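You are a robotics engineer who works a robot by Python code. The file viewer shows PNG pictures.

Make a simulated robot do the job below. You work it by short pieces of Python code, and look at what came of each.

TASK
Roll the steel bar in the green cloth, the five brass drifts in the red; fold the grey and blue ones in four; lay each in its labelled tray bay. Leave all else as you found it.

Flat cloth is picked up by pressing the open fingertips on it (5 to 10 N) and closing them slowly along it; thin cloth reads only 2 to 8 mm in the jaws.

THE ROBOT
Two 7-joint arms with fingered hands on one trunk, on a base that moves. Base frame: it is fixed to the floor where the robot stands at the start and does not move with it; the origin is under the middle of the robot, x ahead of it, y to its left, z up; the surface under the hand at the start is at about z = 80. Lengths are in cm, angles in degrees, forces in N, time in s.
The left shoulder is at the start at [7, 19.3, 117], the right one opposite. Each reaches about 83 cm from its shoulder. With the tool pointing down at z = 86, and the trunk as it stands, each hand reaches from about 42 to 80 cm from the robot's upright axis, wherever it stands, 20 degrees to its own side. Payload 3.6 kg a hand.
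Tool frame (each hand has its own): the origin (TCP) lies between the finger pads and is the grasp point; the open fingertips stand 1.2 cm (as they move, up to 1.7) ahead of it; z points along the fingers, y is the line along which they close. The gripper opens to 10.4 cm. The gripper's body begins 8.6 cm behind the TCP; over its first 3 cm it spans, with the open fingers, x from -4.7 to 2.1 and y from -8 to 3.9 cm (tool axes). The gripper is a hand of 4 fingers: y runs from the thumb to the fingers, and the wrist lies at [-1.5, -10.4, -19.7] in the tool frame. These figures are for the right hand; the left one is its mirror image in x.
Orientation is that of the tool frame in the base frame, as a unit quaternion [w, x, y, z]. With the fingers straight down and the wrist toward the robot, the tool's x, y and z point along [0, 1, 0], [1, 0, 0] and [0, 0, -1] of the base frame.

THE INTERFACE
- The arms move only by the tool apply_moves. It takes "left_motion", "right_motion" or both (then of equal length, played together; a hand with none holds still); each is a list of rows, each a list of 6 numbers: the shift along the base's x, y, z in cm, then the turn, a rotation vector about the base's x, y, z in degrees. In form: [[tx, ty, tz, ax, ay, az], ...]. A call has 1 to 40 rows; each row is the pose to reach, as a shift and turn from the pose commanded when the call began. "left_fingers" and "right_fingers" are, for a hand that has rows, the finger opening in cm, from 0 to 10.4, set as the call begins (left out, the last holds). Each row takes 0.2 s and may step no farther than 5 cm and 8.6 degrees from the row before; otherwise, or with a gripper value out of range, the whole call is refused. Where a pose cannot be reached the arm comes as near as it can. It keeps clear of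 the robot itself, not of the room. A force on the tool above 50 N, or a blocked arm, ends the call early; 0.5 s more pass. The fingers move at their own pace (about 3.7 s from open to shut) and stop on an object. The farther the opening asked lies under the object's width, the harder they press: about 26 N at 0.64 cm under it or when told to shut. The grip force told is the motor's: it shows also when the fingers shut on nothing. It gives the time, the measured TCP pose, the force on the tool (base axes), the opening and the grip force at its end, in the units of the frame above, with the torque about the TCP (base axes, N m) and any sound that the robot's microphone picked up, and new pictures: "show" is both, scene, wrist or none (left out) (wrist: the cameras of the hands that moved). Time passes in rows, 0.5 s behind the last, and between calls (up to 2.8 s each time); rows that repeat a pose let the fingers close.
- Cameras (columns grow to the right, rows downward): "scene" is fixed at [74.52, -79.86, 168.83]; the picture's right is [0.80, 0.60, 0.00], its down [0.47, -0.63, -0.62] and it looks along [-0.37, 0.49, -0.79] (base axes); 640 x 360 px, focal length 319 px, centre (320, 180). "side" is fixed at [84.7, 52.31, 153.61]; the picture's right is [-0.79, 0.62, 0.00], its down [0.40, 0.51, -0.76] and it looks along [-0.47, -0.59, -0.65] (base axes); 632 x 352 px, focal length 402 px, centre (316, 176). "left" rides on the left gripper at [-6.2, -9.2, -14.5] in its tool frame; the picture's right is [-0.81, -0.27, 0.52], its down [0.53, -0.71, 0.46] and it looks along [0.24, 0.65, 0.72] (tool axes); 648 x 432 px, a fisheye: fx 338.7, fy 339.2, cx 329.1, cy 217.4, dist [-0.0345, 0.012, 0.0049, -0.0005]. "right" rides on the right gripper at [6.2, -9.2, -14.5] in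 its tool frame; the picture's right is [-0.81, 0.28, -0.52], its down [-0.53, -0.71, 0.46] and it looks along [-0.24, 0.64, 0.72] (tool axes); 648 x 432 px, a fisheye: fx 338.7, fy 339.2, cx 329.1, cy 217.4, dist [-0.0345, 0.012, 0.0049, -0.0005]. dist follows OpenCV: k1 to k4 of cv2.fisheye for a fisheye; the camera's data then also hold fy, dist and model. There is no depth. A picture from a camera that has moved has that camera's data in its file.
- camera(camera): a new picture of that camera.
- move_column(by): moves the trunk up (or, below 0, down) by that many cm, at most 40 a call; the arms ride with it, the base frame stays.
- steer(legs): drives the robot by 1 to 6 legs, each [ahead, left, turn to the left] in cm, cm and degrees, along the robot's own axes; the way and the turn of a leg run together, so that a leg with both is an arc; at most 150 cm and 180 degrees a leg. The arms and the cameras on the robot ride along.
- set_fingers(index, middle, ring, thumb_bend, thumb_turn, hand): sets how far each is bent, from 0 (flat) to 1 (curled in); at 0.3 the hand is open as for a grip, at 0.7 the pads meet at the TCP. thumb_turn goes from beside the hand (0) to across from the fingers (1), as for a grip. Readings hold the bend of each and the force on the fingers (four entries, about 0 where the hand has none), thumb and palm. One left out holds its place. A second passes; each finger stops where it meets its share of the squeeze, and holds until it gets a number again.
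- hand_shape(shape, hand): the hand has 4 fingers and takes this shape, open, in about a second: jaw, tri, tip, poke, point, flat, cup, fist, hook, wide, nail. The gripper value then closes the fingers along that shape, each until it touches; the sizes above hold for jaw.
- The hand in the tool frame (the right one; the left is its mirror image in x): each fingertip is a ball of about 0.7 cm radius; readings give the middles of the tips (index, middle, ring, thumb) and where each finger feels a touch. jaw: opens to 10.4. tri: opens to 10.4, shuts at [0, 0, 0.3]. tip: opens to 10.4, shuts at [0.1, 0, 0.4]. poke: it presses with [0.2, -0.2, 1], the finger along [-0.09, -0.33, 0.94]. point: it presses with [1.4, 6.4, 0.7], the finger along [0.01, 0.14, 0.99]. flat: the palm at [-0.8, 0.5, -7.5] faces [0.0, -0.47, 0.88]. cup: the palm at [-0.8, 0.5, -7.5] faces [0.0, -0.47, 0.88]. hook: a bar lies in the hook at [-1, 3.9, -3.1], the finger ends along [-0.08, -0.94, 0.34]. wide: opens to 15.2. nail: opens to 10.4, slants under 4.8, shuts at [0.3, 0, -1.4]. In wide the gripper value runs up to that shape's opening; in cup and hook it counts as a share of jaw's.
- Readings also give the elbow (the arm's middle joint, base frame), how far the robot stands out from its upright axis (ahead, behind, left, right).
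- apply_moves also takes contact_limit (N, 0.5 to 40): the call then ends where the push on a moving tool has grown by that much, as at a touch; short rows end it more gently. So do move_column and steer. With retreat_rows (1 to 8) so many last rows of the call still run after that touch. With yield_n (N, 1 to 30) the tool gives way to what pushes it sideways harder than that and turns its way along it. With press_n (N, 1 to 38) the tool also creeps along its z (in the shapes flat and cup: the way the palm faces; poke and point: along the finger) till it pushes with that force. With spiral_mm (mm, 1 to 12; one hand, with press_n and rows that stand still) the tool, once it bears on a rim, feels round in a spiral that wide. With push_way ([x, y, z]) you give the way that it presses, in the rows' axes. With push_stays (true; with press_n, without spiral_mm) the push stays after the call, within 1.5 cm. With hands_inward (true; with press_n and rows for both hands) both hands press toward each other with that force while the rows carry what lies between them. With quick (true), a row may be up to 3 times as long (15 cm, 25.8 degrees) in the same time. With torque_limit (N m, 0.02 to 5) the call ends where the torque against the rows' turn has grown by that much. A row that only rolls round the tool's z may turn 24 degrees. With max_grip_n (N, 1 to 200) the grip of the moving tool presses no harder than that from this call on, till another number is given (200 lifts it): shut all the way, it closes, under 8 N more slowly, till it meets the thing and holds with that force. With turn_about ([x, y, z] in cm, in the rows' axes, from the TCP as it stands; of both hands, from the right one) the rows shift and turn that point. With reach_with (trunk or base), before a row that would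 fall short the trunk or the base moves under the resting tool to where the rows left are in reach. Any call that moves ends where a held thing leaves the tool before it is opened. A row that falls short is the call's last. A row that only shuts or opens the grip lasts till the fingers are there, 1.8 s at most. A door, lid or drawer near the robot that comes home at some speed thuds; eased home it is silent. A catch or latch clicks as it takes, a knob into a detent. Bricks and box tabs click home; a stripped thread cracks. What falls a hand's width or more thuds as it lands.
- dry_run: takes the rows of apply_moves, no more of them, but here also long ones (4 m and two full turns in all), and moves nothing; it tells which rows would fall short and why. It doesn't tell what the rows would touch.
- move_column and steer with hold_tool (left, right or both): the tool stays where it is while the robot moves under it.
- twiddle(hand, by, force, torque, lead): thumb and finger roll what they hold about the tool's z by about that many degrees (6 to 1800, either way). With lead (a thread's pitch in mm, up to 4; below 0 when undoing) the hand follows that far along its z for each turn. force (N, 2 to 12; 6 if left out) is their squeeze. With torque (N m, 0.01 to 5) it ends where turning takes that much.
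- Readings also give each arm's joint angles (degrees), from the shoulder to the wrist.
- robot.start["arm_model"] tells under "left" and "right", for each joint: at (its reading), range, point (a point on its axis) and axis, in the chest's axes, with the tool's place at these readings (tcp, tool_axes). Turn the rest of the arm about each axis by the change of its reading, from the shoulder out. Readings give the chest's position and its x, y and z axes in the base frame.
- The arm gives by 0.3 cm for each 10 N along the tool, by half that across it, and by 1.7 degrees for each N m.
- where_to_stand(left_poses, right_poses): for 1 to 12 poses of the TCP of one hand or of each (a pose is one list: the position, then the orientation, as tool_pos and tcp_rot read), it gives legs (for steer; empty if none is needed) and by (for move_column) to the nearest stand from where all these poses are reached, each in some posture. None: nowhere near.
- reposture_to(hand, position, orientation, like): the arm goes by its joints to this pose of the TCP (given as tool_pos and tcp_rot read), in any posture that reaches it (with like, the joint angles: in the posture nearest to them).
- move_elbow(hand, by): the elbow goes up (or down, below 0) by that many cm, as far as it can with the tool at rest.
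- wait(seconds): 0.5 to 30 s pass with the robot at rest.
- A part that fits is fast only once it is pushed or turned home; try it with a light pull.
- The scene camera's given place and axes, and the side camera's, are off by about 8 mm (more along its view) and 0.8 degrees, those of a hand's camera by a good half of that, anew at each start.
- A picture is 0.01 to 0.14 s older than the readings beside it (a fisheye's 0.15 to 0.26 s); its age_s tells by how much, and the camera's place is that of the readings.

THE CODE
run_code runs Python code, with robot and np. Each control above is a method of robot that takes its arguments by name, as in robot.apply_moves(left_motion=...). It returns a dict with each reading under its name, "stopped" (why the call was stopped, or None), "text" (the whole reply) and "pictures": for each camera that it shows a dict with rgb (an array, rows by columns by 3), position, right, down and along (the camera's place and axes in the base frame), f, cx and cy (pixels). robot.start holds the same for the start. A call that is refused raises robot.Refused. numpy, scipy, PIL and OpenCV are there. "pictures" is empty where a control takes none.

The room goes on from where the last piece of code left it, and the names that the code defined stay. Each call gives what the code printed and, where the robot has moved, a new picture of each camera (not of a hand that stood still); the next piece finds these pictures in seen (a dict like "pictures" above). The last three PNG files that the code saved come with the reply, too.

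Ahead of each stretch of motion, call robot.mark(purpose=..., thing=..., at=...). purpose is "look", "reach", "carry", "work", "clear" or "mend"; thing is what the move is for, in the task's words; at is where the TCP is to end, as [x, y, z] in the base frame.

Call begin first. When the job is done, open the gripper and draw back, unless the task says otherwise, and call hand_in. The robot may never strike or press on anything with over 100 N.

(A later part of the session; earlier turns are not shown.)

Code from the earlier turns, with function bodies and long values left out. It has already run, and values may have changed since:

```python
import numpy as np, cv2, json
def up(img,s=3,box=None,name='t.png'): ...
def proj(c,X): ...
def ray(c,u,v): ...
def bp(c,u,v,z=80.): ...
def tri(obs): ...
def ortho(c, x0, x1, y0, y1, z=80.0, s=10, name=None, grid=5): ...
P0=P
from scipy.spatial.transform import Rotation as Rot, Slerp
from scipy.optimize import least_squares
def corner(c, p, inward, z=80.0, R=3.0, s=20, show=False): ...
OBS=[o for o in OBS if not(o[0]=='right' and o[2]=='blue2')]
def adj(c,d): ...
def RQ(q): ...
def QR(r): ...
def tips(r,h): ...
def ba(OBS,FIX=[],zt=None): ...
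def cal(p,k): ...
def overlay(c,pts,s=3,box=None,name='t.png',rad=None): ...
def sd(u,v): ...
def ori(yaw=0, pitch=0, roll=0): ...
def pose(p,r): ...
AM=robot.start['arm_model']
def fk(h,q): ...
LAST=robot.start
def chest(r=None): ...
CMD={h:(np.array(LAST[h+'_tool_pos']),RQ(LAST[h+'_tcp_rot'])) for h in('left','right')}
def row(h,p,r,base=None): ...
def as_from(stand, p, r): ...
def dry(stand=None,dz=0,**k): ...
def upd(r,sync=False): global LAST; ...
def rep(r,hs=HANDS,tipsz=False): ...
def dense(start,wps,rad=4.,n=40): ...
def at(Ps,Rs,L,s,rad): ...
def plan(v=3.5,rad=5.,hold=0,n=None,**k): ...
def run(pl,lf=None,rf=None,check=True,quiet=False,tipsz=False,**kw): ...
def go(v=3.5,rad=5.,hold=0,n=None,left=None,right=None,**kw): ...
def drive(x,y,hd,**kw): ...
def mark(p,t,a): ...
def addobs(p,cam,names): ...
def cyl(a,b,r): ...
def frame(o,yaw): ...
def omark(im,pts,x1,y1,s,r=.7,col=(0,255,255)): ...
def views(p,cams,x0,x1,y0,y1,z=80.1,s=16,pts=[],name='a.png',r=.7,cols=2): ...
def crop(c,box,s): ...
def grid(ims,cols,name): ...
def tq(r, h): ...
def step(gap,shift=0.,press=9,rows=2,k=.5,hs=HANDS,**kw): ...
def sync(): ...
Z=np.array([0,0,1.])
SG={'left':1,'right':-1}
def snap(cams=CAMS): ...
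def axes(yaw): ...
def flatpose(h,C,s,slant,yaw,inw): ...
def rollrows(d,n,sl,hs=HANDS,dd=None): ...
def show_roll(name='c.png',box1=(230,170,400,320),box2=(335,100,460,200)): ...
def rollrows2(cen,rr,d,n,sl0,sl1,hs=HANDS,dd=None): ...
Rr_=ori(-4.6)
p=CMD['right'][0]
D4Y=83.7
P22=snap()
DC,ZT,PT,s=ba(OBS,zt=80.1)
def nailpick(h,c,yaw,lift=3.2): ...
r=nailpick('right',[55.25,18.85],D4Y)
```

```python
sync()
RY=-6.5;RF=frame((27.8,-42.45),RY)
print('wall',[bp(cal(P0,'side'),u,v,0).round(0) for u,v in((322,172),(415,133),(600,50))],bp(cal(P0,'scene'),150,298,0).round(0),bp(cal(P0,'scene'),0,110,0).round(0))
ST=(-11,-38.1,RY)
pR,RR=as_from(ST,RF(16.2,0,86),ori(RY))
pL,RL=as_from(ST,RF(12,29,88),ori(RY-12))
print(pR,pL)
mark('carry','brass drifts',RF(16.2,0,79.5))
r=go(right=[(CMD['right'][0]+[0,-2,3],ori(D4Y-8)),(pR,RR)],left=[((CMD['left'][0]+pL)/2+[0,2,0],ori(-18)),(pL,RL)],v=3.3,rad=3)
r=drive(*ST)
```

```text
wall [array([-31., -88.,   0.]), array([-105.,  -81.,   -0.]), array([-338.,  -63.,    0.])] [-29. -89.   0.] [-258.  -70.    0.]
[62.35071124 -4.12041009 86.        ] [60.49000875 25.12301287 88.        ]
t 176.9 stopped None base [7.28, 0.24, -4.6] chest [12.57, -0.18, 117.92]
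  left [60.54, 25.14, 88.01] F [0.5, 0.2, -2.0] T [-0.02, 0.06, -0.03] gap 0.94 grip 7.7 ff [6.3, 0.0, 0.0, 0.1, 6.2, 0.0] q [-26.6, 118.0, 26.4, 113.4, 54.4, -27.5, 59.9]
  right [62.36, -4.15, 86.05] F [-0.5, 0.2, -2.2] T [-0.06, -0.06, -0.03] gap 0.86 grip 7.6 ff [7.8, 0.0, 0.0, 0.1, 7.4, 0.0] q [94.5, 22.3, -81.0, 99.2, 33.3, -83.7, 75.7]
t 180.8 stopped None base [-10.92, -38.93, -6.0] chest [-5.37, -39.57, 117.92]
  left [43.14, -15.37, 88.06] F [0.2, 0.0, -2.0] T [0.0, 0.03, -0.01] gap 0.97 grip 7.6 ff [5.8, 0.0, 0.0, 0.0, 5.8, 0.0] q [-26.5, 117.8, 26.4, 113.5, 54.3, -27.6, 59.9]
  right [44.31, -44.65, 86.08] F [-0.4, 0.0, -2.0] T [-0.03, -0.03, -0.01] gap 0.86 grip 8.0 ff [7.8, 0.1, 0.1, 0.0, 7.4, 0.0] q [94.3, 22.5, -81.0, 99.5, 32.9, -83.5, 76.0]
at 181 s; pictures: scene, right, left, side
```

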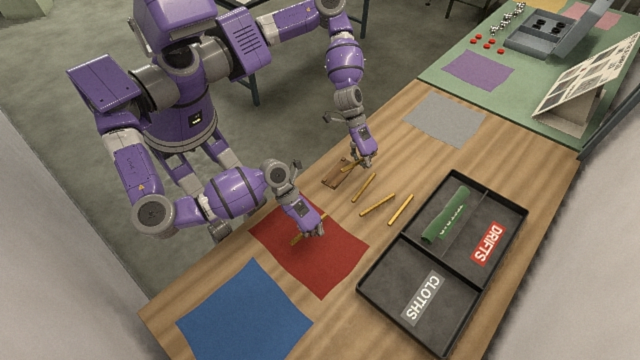

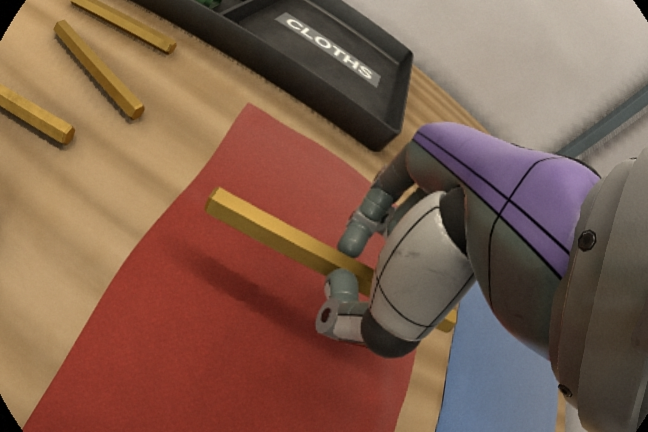

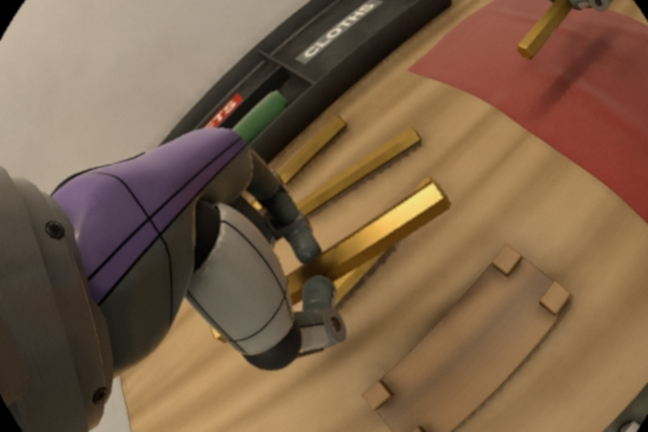

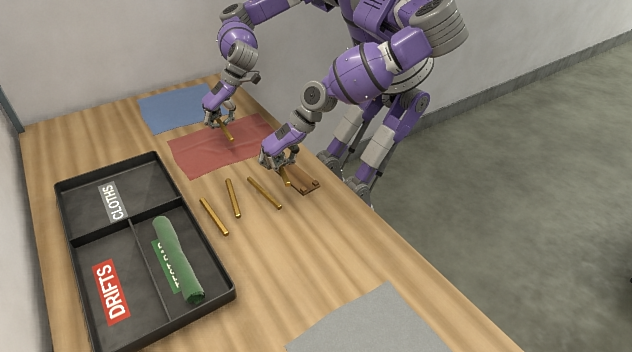

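```python
P23=snap()
def rodview(p,h,name,s=36):
    T=tips(LAST,h)[[0,3]];c=T.mean(0)
    cams=[h,'side','scene']
    ims=[omark(ortho(cal(p,k),c[0]-5,c[0]+5,c[1]-11,c[1]+11,z=c[2],s=s,grid=1 if False else 2),T,c[0]+5,c[1]+11,s) for k in cams]
    print(h,c.round(2));return ims
a=rodview(P23,'right','a');b=rodview(P23,'left','b')
grid([b[0],a[0],b[1],a[1],b[2],a[2]],2,'a.png')
views(P23,['right','scene'],24,64,-62,-26,z=80.1,s=22,name='b.png',pts=[RF(u,w,80) for u in(0,10,16.2,31.6) for w in(-11,-7.5,0,7.5,11)],r=.15)
```

```text
right [ 44.21 -44.4   87.52]
left [ 42.9  -15.62  89.51]
at 181 s; pictures: a.png, b.png
```

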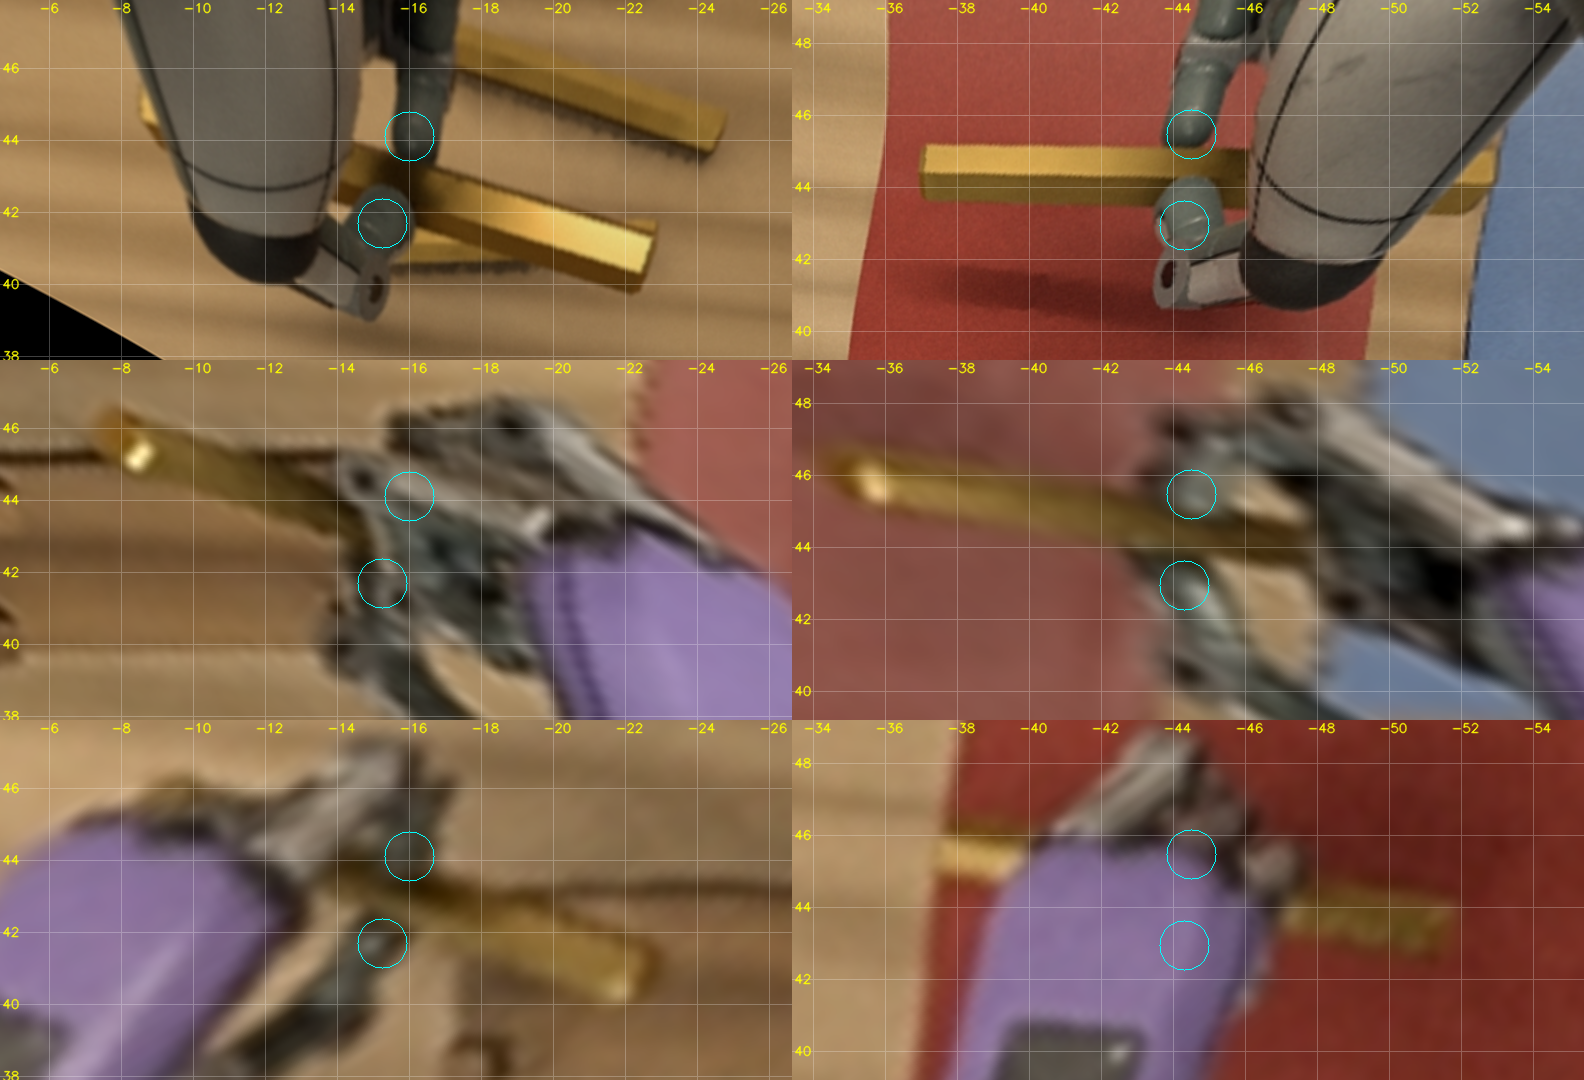

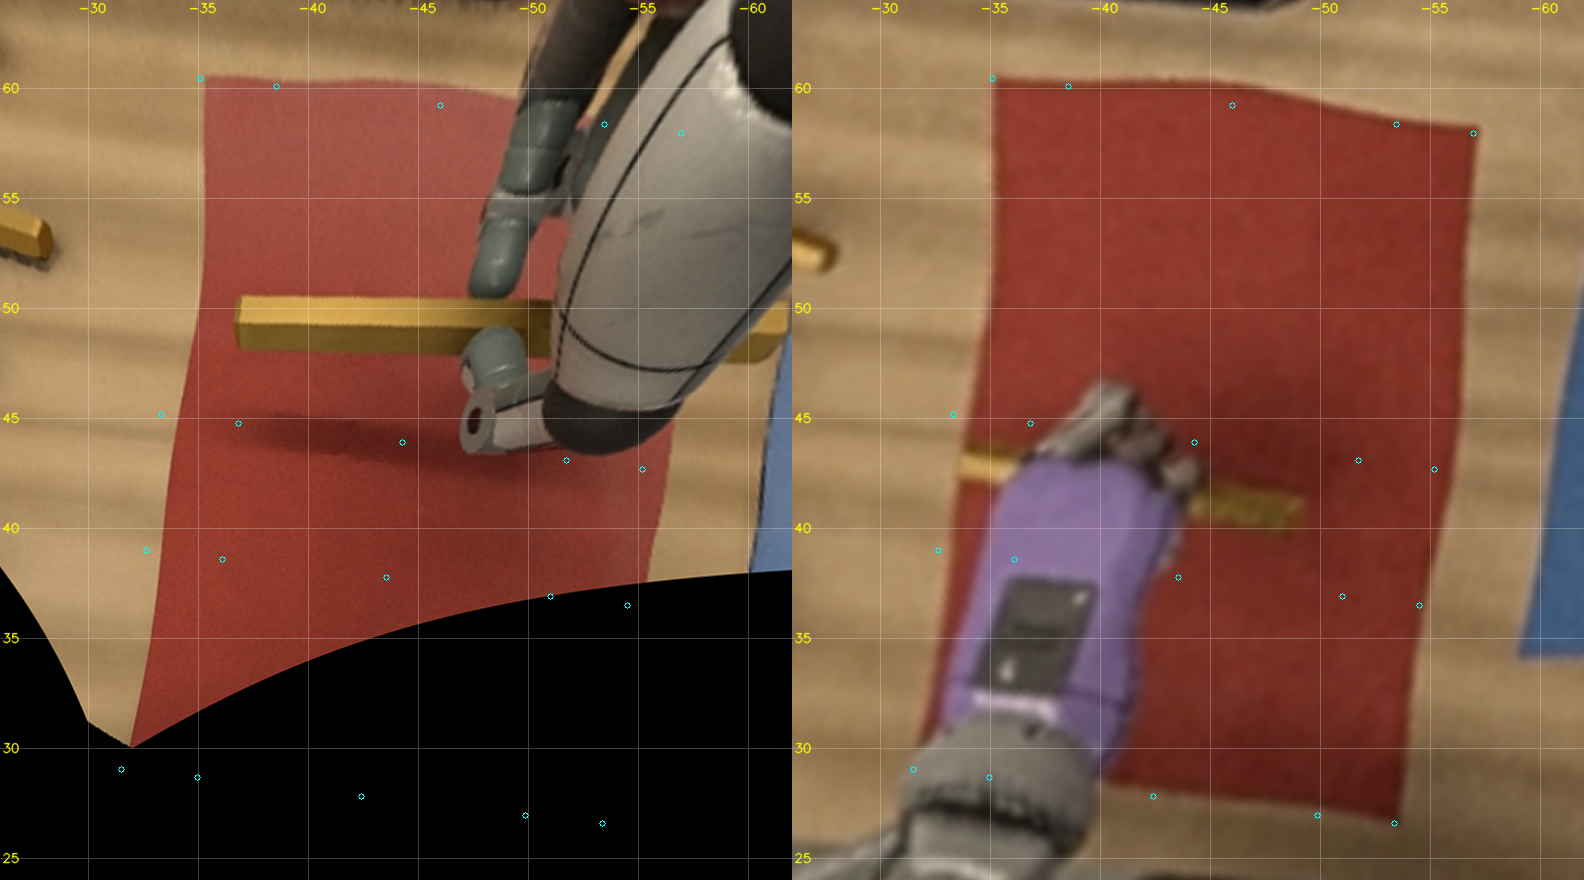

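```python
sync()
def rodtcp(h,c,R_):
    T=np.array(LAST[h+'_fingertips'])[[0,3]].mean(0);return np.array(c)-R_.apply(T)
R_=ori(RY+1.0)
t=rodtcp('right',RF(16.2,-.4,80.8),R_)
mark('carry','brass drift',t)
r=go(right=[(t+1.3*Z,R_)],v=2,quiet=True)
r=go(right=[(t-.1*Z,R_)],n=4,contact_limit=3,tipsz=True)
mark('clear','brass drift',RF(8,-20,88))
r=go(right=[CMD['right']],n=1,rf=2.0,check=False,tipsz=True)
RL=ori(RY)
tl=rodtcp('left',RF(14.5,-.4,82.25),RL)
p=CMD['right'][0]
mark('carry','brass drift',tl)
r=go(right=[(p+4*Z,R_),(RF(11,-19,86),ori(RY+10)),(RF(8,-23,86),ori(RY+10))],left=[(RF(12.5,25,87),ori(RY-10)),(RF(14.2,6,84.5),RL),(tl+1.2*Z,RL)],v=3,rad=3,tipsz=True)
P24=snap()
views(P24,['left','right','side','scene'],34,52,-58,-32,z=80.75,s=30,name='b.png',pts=tips(LAST,'left')[[0,3]])
grid(rodview(P24,'left','a'),1,'a.png')
```

```text
t 183.6 stopped stopped in row 4 (right hand): the force on the tool changed by as much as was asked; the commanded pose now lies on the row's line, as far along as the tool got base [-10.91, -38.9, -6.0] chest [-5.32, -39.46, 117.93]
  right [43.98, -44.85, 79.83] F [-0.2, 0.2, -1.3] T [0.0, -0.04, -0.03] gap 0.94 grip 8.3 ff [9.8, 0.0, 0.1, 0.0, 9.7, 0.0] q [88.6, 22.3, -84.4, 95.4, 26.2, -76.6, 77.6]
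    tips [[0.28, 1.14, -1.32], [-0.91, -0.21, -5.85], [-2.57, -0.4, -6.56], [0.2, -1.41, -1.56]] world [[45.14, -44.68, 81.15], [43.67, -45.73, 85.68], [43.32, -47.37, 86.39], [42.59, -44.52, 81.39]]
t 185.1 stopped None base [-10.91, -38.9, -6.0] chest [-5.32, -39.46, 117.93]
  right [43.98, -44.84, 79.82] F [-0.4, 0.2, 0.0] T [-0.03, -0.04, -0.01] gap 2.02 grip 0.0 ff [0.0, 0.0, 0.0, 0.1, 0.0, 0.1] q [88.6, 22.3, -84.4, 95.4, 26.1, -76.7, 77.6]
    tips [[0.11, 1.76, -1.27], [-0.92, -0.41, -4.79], [-2.57, -0.7, -5.58], [0.22, -1.84, -1.53]] world [[45.74, -44.9, 81.09], [43.47, -45.7, 84.61], [43.02, -47.31, 85.4], [42.17, -44.44, 81.34]]
left hand would fall short: row 9, 10, 11, 12 (row 9: joint 1, 2 at its end (1 is at the shoulder); short by 0.4 cm and 0.0 degrees; the last pose is in reach with the trunk moved by 10.0 cm; with reach_with the robot looks for a place from which the rows are in reach)
left fingertips at the last pose, as now bent (base frame): [[43.4, -44.5, 83.4], [42.3, -43.2, 87.9], [42.3, -41.6, 88.6], [41.0, -44.2, 83.5]]
right fingertips at the last pose, as now bent (base frame): [[34.9, -65.9, 87.3], [32.8, -67.1, 90.8], [32.6, -68.7, 91.6], [31.3, -66.0, 87.5]]
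Traceback (most recent call last):
  File "code60", line 16, in <module>
    r=go(right=[(p+4*Z,R_),(RF(11,-19,86),ori(RY+10)),(RF(8,-23,86),ori(RY+10))],left=[(RF(12.5,25,87),ori(RY-10)),(RF(14.2,6,84.5),RL),(tl+1.2*Z,RL)],v=3,rad=3,tipsz=True)
  File "code7", line 63, in go
    return run(plan(v,rad,hold,n,**k),**kw)
  File "code7", line 51, in run
    print(o['text']);raise RuntimeError('not in reach')
                     ^^^^^^^^^^^^^^^^^^^^^^^^^^^^^^^^^^
RuntimeError: not in reach
at 185 s; pictures: scene, right, side
```

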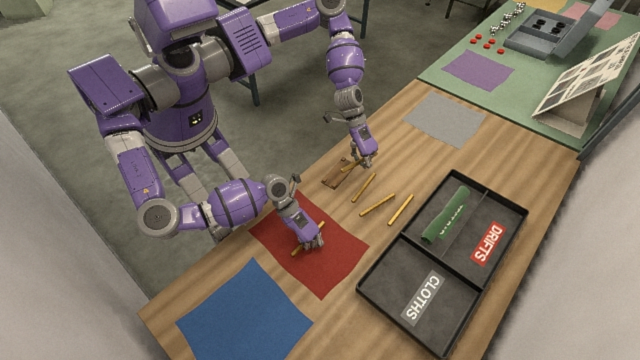

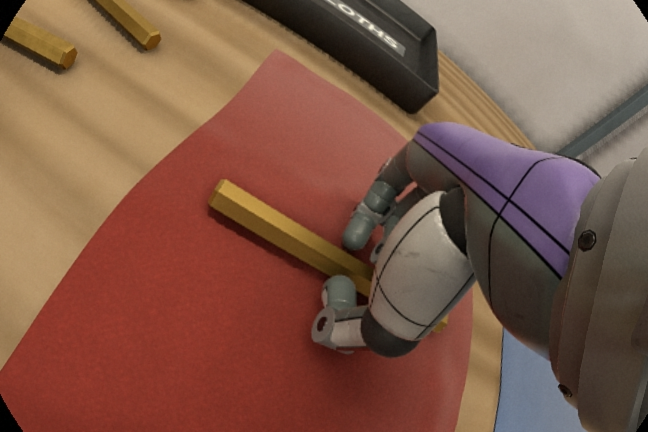

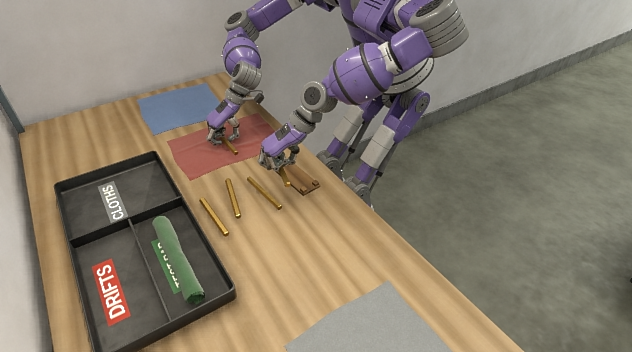

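```python
print(LAST['left_elbow'],LAST['right_elbow'])
r=robot.move_elbow(hand='left',by=-30);upd(r);rep(r,['left']);print(r['left_elbow']);print(r['text'][-300:])
```

```text
[15.4, 4.9, 124.0] [19.6, -70.6, 102.5]
t 186.7 stopped None base [-10.91, -38.9, -6.0] chest [-5.34, -39.46, 118.02]
  left [43.18, -15.3, 88.01] F [-0.1, 0.1, -2.0] T [-0.02, -0.01, -0.01] gap 0.94 grip 8.4 ff [6.5, 0.0, 0.0, 0.0, 6.4, 0.0] q [-59.4, 106.4, 69.0, 113.4, 58.0, -42.2, 42.8]
[12.8, 7.3, 116.6]
-76.8, 76.8]
right_elbow: [19.5, -70.5, 102.4]
trunk travel left (down, up): [-40.3, 13.3]
robot x, y, heading: [-10.91, -38.9, -6.0]
stands out: [61.0, 26.0, 55.0, 35.0]
chest position: [-5.34, -39.46, 118.02]
chest axes: [[0.8788, -0.0908, -0.4685], [0.1027, 0.9947, 0.0], [0.466, -0.0481, 0.8835]]
at 187 s; pictures: scene, side
```

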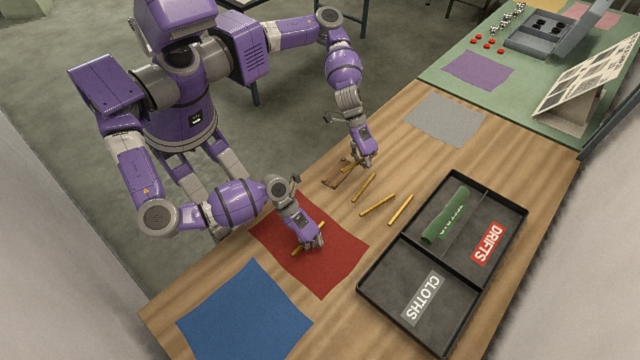

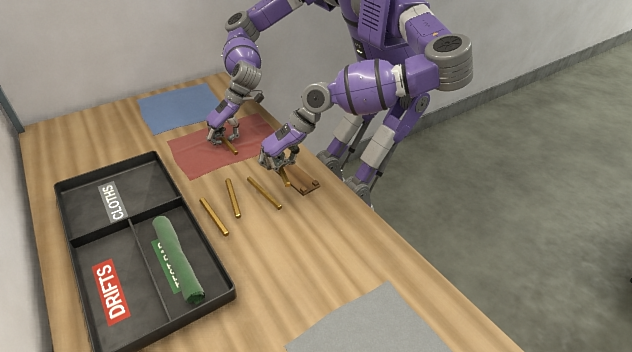

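```python
def fkw(h,q):
    cp,cR=chest();p,R_,pts=fk(h,q);return cR@p+cp,Rot.from_matrix(cR@R_),(cR@pts.T).T+cp
def ik(h,p,R_,q0,w=.02):
    rg=np.array(AM[h]['range'])
    def res(q):
        a,b,_=fkw(h,q);return np.concatenate([a-p,(b*R_.inv()).as_rotvec(degrees=True)*.5,w*(q-np.array(q0))*.1])
    s=least_squares(res,np.clip(q0,rg[:,0]+1,rg[:,1]-1),bounds=(rg[:,0],rg[:,1]));return s.x,np.linalg.norm(s.fun[:6])
sync()
qa=np.array(LAST['left_joint angles'])
for tgt,like in ((RF(13,22,88),[55,45,-25,112,35,-82,28]),(RF(13,27,89),[55,55,-20,110,45,-80,25]),(RF(13,14,88),[58,35,-35,112,25,-88,35])):
    qb,e=ik('left',tgt,ori(RY-8),like);print(qb.round(0),round(e,2))
    for f in np.linspace(0,1,7):
        a,b,pts=fkw('left',qa+(qb-qa)*f);print('   ',a.round(1),'tilt %.0f'%np.degrees(np.arccos(-b.apply([0,0,1])[2])),'rod slope %.0f'%np.degrees(np.arcsin(b.apply([1,0,0])[2])),pts[3].round(0))
```

```text
[ 53.  45. -24. 117.  38. -81.  28.] 0.0
    [ 43.2 -15.3  88. ] tilt 0 rod slope -0 [ 13.   7. 117.]
    [42.2 -4.4 90.3] tilt 9 rod slope 9 [  7.  10. 118.]
    [39.3  2.1 90.1] tilt 11 rod slope 11 [  3.  10. 115.]
    [37.2  2.9 87.7] tilt 9 rod slope 9 [  0.  10. 110.]
    [37.6 -1.9 85. ] tilt 5 rod slope 4 [  1.   8. 104.]
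    [ 40.2 -11.   84.6] tilt 3 rod slope -0 [ 6.  4. 99.]
    [ 43.2 -22.1  88. ] tilt 0 rod slope 0 [13. -1. 98.]
[ 52.  53. -21. 115.  46. -76.  24.] 0.0
    [ 43.2 -15.3  88. ] tilt 0 rod slope -0 [ 13.   7. 117.]
    [42.7 -5.4 90.6] tilt 8 rod slope 8 [  8.   9. 118.]
    [40.6  0.9 91.2] tilt 11 rod slope 11 [  4.  10. 116.]
    [38.8  2.5 89.7] tilt 9 rod slope 9 [  2.  10. 112.]
    [38.9 -0.7 87.5] tilt 5 rod slope 5 [  2.   9. 107.]
    [40.9 -7.7 86.9] tilt 2 rod slope 1 [  5.   6. 102.]
    [ 43.8 -17.1  89. ] tilt 0 rod slope 0 [ 11.   3. 100.]
[ 59.  35. -33. 118.  29. -89.  35.] 0.0
    [ 43.2 -15.3  88. ] tilt 0 rod slope -0 [ 13.   7. 117.]
    [41.4 -2.8 89.7] tilt 9 rod slope 9 [  7.  10. 117.]
    [37.5  3.7 88.3] tilt 11 rod slope 11 [  1.  11. 114.]
    [35.2  2.8 84.5] tilt 9 rod slope 8 [ -1.   9. 107.]
    [36.3 -4.9 81.4] tilt 7 rod slope 2 [  2.   6. 101.]
    [ 39.6 -16.9  82.3] tilt 6 rod slope -2 [ 8.  1. 96.]
    [ 42.3 -30.   88. ] tilt 0 rod slope 0 [16. -6. 96.]
at 187 s; pictures: none, as the robot has not moved
```

```python
mark('mend','brass drift',RF(13,27,89))
r=robot.reposture_to(hand='left',position=[float(v) for v in RF(13,27,89)],orientation=[float(v) for v in QR(ori(RY-8))],like=[52,53,-21,115,46,-76,24]);upd(r,True);rep(r,['left'],True)
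assert r['left_finger_gap']>.5
tl=rodtcp('left',RF(14.5,-.4,82.25),RL)
p=CMD['right'][0]
mark('carry','brass drift',tl)
r=go(right=[(p+4*Z,R_),(RF(11,-19,86),ori(RY+10)),(RF(8,-23,86),ori(RY+10))],left=[(RF(13,24,88),ori(RY-7)),(RF(14.2,6,84.5),RL),(tl+1.2*Z,RL)],v=3,rad=3,tipsz=True)
P24=snap()
views(P24,['left','right','side','scene'],34,52,-58,-32,z=80.75,s=30,name='b.png',pts=tips(LAST,'left')[[0,3]])
grid(rodview(P24,'left','a'),1,'a.png')
```

```text
t 190.6 stopped None base [-10.91, -38.9, -6.0] chest [-5.33, -39.46, 117.96]
  left [43.73, -17.1, 88.99] F [0.1, 0.2, -2.1] T [-0.02, 0.02, -0.01] gap 0.94 grip 7.9 ff [6.2, 0.0, 0.0, 0.0, 6.5, 0.0] q [51.3, 52.6, -19.7, 114.7, 46.1, -76.5, 24.2]
    tips [[-0.31, 1.12, -1.4], [0.89, -0.19, -5.86], [2.52, -0.34, -6.64], [-0.32, -1.42, -1.49]] world [[44.74, -17.67, 90.39], [43.79, -16.16, 94.84], [44.05, -14.54, 95.62], [42.28, -17.05, 90.48]]
t 193.2 stopped stopped in row 11 (right hand): the arm was blocked (forearm on something outside); the commanded pose is now the measured one base [-10.91, -38.9, -6.0] chest [-5.34, -39.42, 117.92]
  left [42.58, -39.19, 84.06] F [0.1, 0.4, -2.1] T [-0.05, 0.02, -0.03] gap 0.9 grip 8.0 ff [6.3, 0.0, 0.0, 0.1, 6.5, 0.1] q [61.8, 19.3, -44.8, 108.5, 11.4, -92.0, 46.3]
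    tips [[-0.31, 1.12, -1.4], [0.89, -0.19, -5.86], [2.52, -0.34, -6.64], [-0.24, -1.41, -1.54]] world [[43.65, -39.64, 85.46], [42.49, -38.32, 89.93], [42.54, -36.69, 90.72], [41.15, -39.27, 85.6]]
  right [36.02, -62.8, 85.93] F [-0.2, 0.6, 0.0] T [-0.08, -0.03, -0.03] gap 1.98 grip 0.1 ff [0.1, 0.1, 0.0, 0.0, 0.0, 0.1] q [88.9, 62.4, -78.9, 123.1, 39.2, -63.2, 59.9]
    tips [[0.11, 1.76, -1.27], [-0.91, -0.36, -4.69], [-2.49, -0.76, -5.46], [0.22, -1.84, -1.53]] world [[37.77, -62.58, 87.2], [35.71, -63.72, 90.62], [35.41, -65.32, 91.4], [34.17, -62.69, 87.46]]
left [ 42.4  -39.46  85.53]
at 193 s; pictures: scene, right, left, side, b.png, a.png
```

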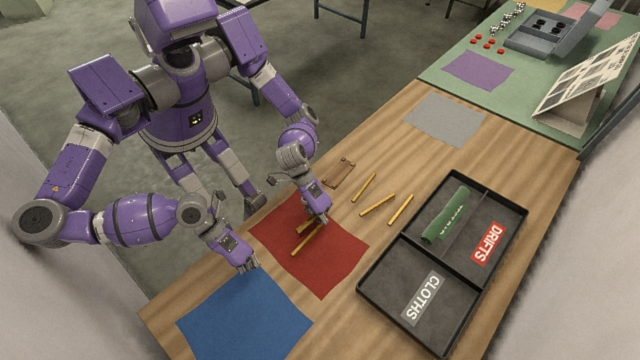

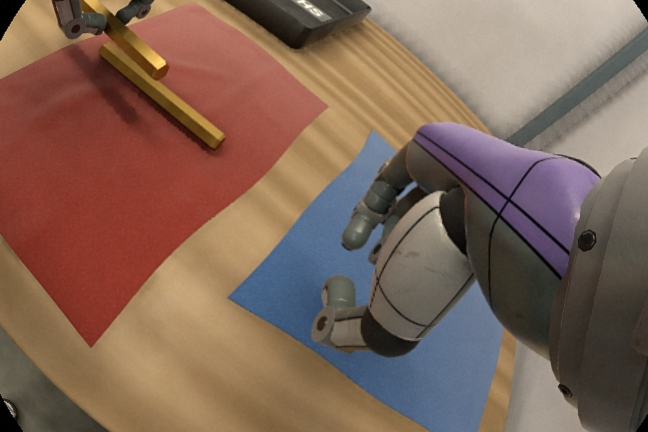

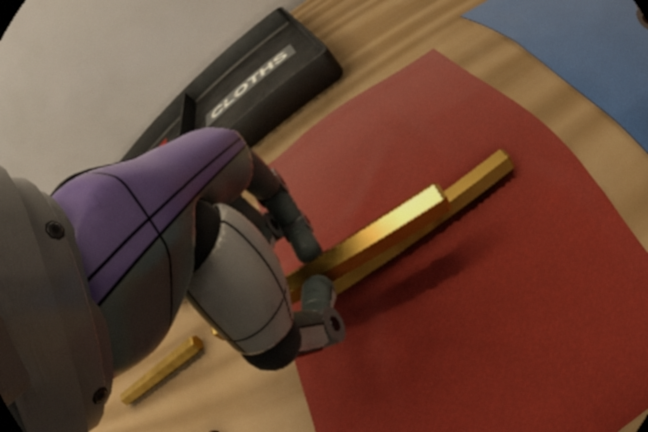

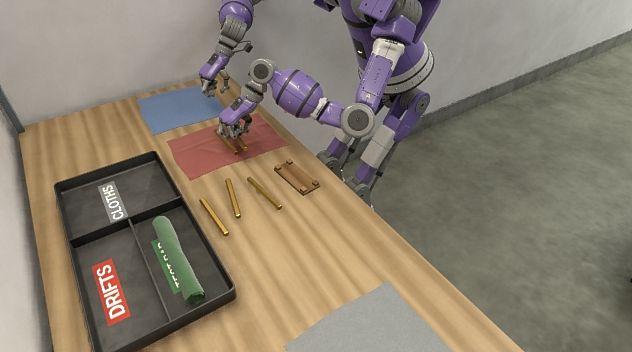

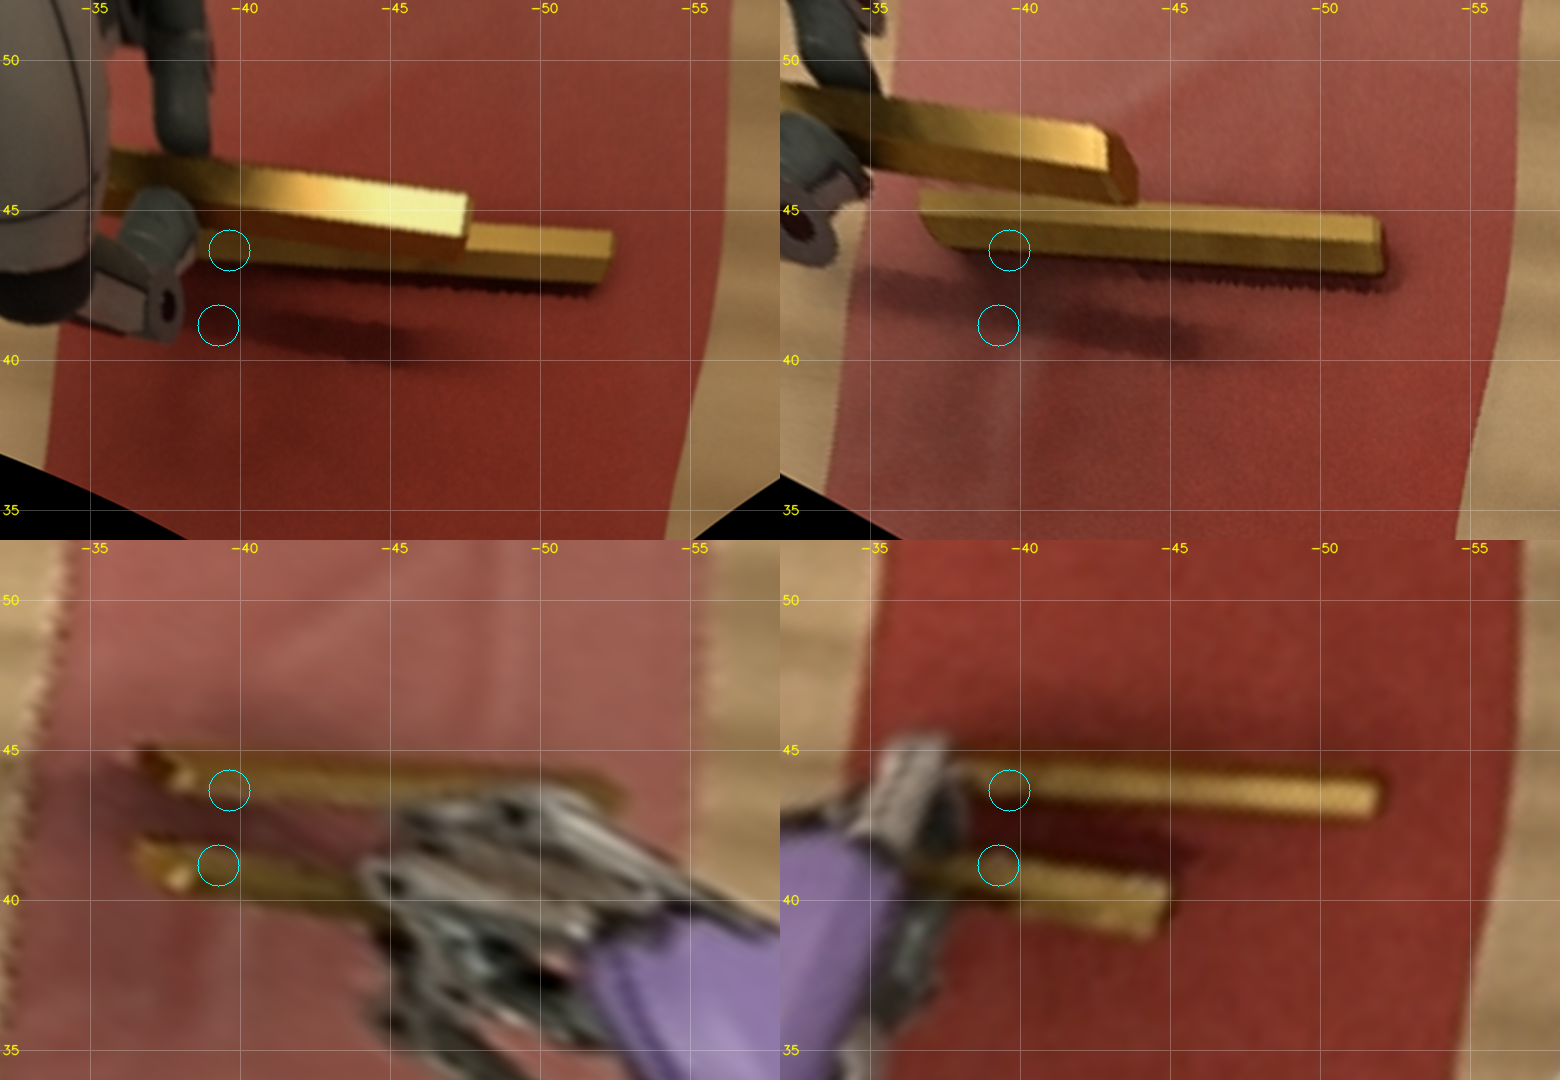

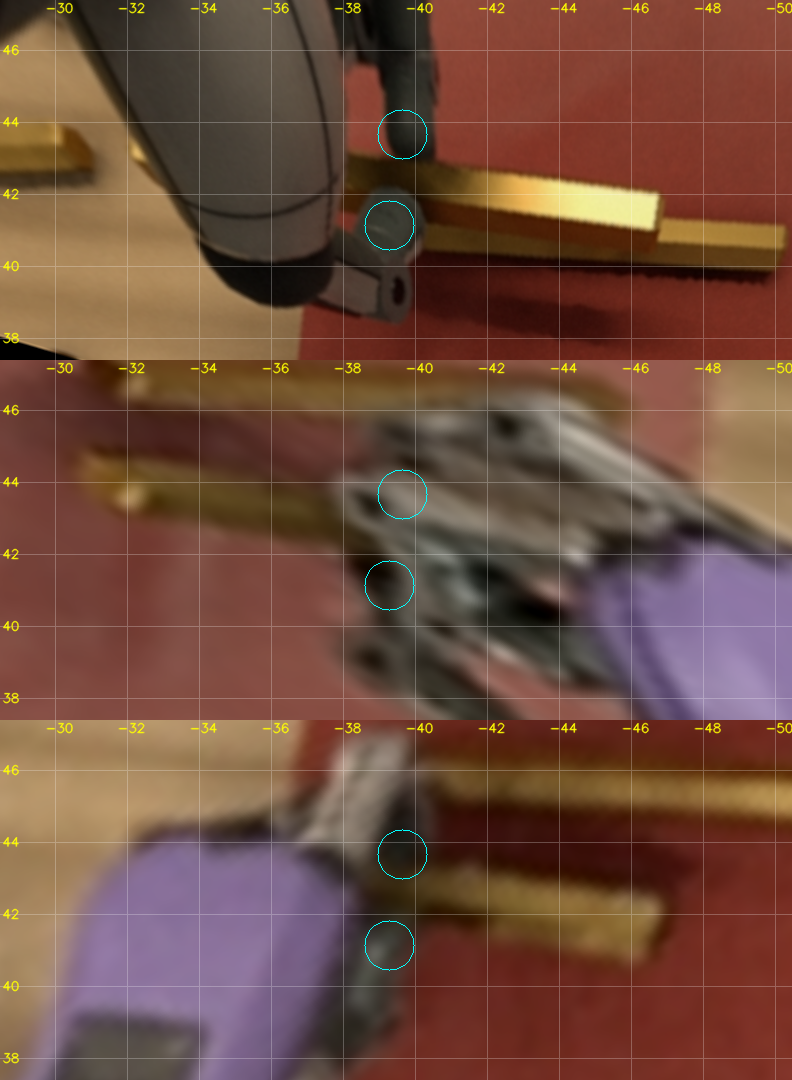

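```python
print(LAST['right_elbow'],LAST['stands out'],[k for k in LAST if 'right' not in k and 'left' not in k])
mark('mend','right elbow off the wall',LAST['right_tool_pos'])
r=robot.move_elbow(hand='right',by=-16);upd(r,True);rep(r,['right']);print(r['right_elbow'],r['stands out'])
```

```text
[6.8, -86.6, 109.2] [58.0, 26.0, 35.0, 52.0] ['stopped', 'text', 'time', 'robot x, y, heading', 'stands out', 'chest position', 'chest axes', 'stops so far', 'pictures']
t 194.0 stopped stopped (right hand): the arm was blocked; the commanded pose is now the measured one base [-10.91, -38.89, -6.0] chest [-5.33, -39.41, 117.92]
  right [35.96, -62.74, 85.88] F [-0.3, 0.4, 0.2] T [-0.05, -0.03, -0.03] gap 1.98 grip 0.1 ff [0.0, 0.1, 0.0, 0.0, 0.1, 0.1] q [88.0, 62.4, -77.9, 123.2, 39.1, -63.5, 59.6]
[6.7, -86.5, 109.0] [58.0, 26.0, 35.0, 52.0]
at 194 s; pictures: scene, side
```

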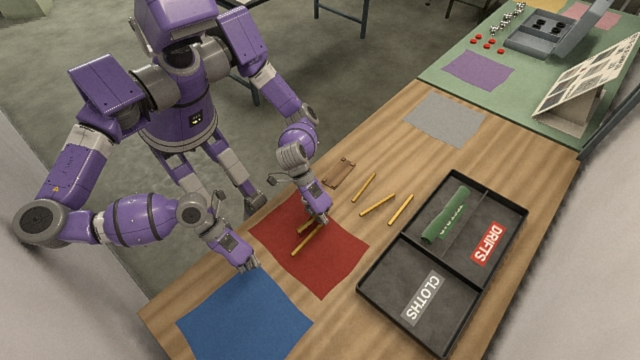

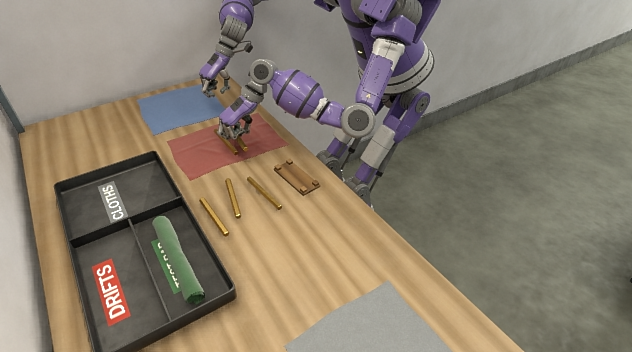

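```python
p,R_=CMD['right']
r=go(right=[(p+[12,0,1],R_)],v=2.5);print(r['right_elbow'],r['stands out'])
assert not r['stopped']
r=robot.move_elbow(hand='right',by=-14);upd(r,True);rep(r,['right']);print(r['right_elbow'],r['stands out'],r.get('stops so far'))
```

```text
t 195.7 stopped None base [-10.91, -38.9, -6.0] chest [-5.3, -39.47, 117.87]
  right [48.0, -62.85, 86.95] F [-0.1, 0.2, -0.1] T [-0.04, -0.02, -0.02] gap 1.98 grip 0.0 ff [0.0, 0.0, 0.0, 0.0, 0.0, 0.0] q [95.4, 46.7, -76.6, 95.1, 49.3, -59.7, 44.8]
[14.1, -81.7, 108.5] [67.0, 26.0, 35.0, 47.0]
t 197.4 stopped None base [-10.91, -38.9, -6.0] chest [-5.33, -39.47, 117.95]
  right [48.0, -62.84, 86.9] F [-0.3, 0.2, 0.1] T [-0.04, -0.02, -0.02] gap 1.98 grip 0.0 ff [0.1, 0.0, 0.0, 0.0, 0.0, 0.0] q [63.5, 23.7, -22.3, 95.0, 26.7, -82.7, 14.4]
[12.2, -72.3, 95.0] [67.0, 26.0, 35.0, 38.0] 2
at 197 s; pictures: scene, right, side
```

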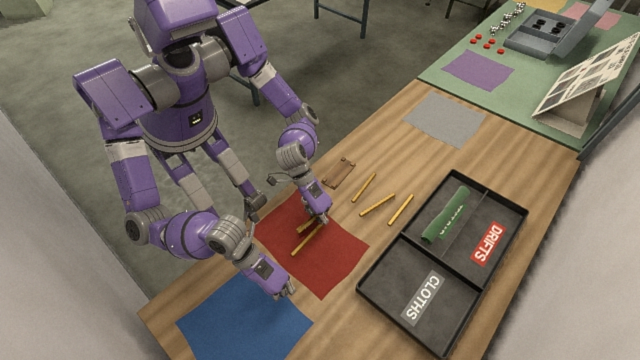

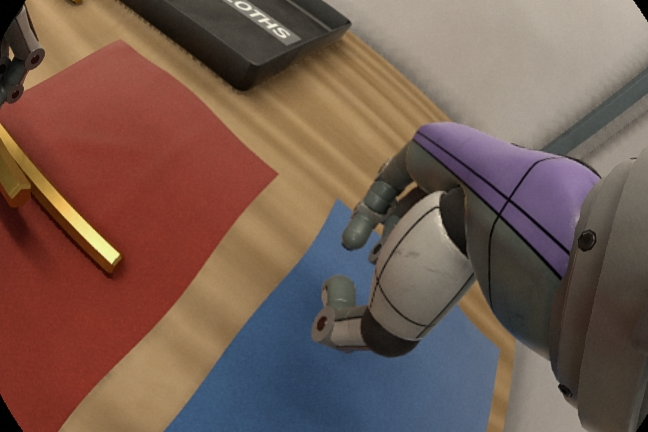

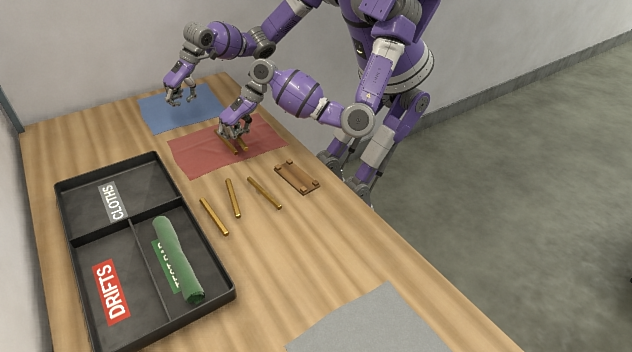

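```python
RL=ori(-4.0)
tl=rodtcp('left',[42.27,-44.65,82.25],RL)
mark('carry','brass drift',tl)
r=go(left=[(tl+[0,.5,1.3],RL),(tl,RL)],v=1.5,rad=1,tipsz=True)
P25=snap()
grid([crop(P25['right'],(0,0,300,330),3),crop(P25['side'],(190,100,290,180),11)],2,'a.png')
views(P25,['left','right'],36,50,-56,-34,z=80.75,s=34,name='b.png',pts=tips(LAST,'left')[[0,3]])
```

```text
t 199.3 stopped None base [-10.91, -38.9, -6.0] chest [-5.33, -39.46, 117.95]
  left [42.43, -44.38, 80.78] F [0.1, 0.4, -1.6] T [-0.04, 0.03, -0.02] gap 0.9 grip 7.8 ff [5.9, 0.1, 0.1, 0.0, 5.9, 0.0] q [61.4, 10.9, -49.4, 99.3, 3.4, -89.5, 51.5]
    tips [[-0.31, 1.12, -1.4], [0.89, -0.19, -5.86], [2.52, -0.34, -6.64], [-0.27, -1.39, -1.41]] world [[43.52, -44.77, 82.18], [42.29, -43.49, 86.64], [42.25, -41.85, 87.42], [41.02, -44.56, 82.19]]
at 199 s; pictures: scene, left, side, b.png
```

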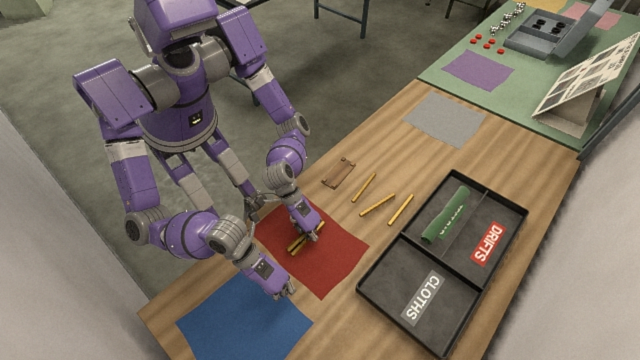

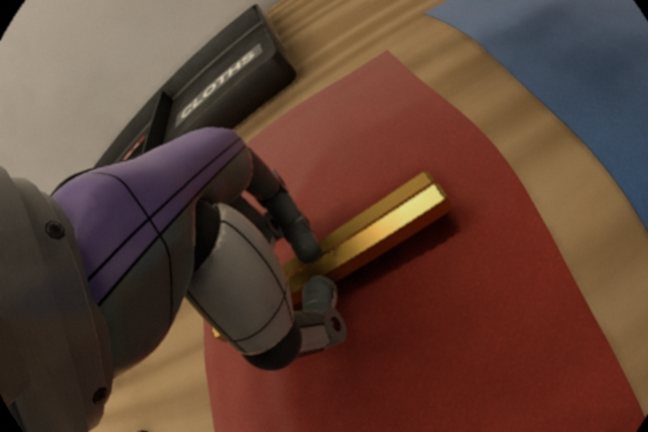

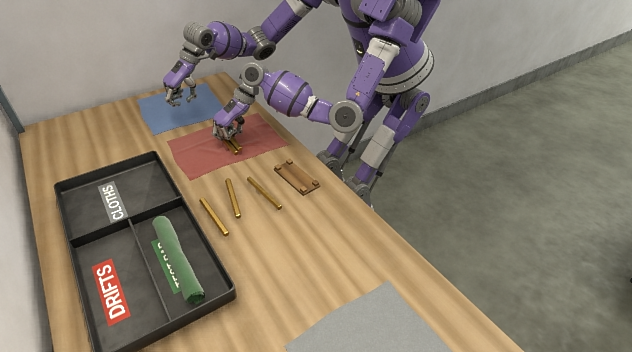

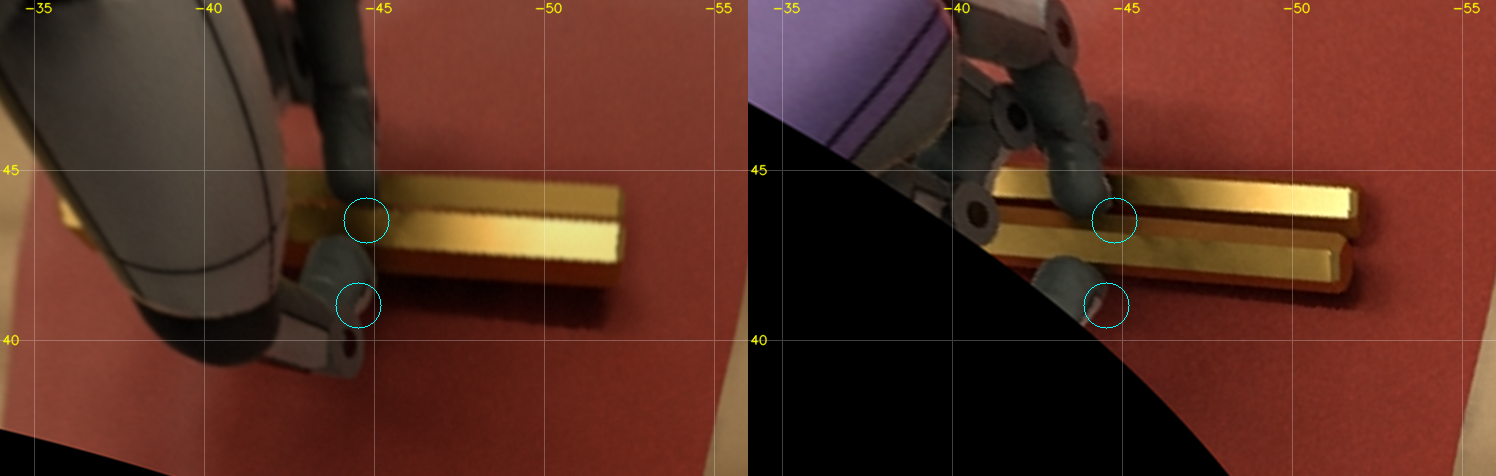

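```python
mark('clear','brass drift',CMD['left'][0]+2*Z)
r=go(left=[CMD['left']],n=1,lf=2.4,check=False,quiet=True)
mark('reach','brass drift',[47.35,-17.5,79.3])
p,R_=CMD['left']
r=go(left=[(p+[0,1,3],R_),([47,-20,84.3],ori(1.9)),([47.35,-17.5,82.3],ori(1.9))],v=3.3,rad=2.5,tipsz=True)
P26=snap()
views(P26,['left','side','scene'],42,66,-32,-6,z=80.7,s=24,name='a.png',pts=tips(LAST,'left')[[0,3]],cols=3)
views(P26,['left','right','scene'],34,50,-57,-33,z=80.75,s=26,name='b.png',cols=3)
```

```text
t 203.7 stopped None base [-10.91, -38.9, -6.0] chest [-5.35, -39.46, 117.99]
  left [47.32, -17.5, 82.34] F [0.4, 0.3, 0.3] T [-0.05, 0.09, -0.03] gap 2.45 grip 0.0 ff [0.0, 0.0, 0.1, 0.0, 0.1, 0.0] q [52.0, 42.5, -25.6, 104.2, 27.4, -75.4, 37.1]
    tips [[-0.21, 1.98, -1.36], [0.93, -0.42, -4.69], [2.52, -0.62, -5.55], [-0.14, -2.0, -1.49]] world [[49.31, -17.65, 83.7], [46.88, -16.58, 87.03], [46.63, -14.99, 87.89], [45.33, -17.7, 83.83]]
at 204 s; pictures: scene, left, side, a.png, b.png
```

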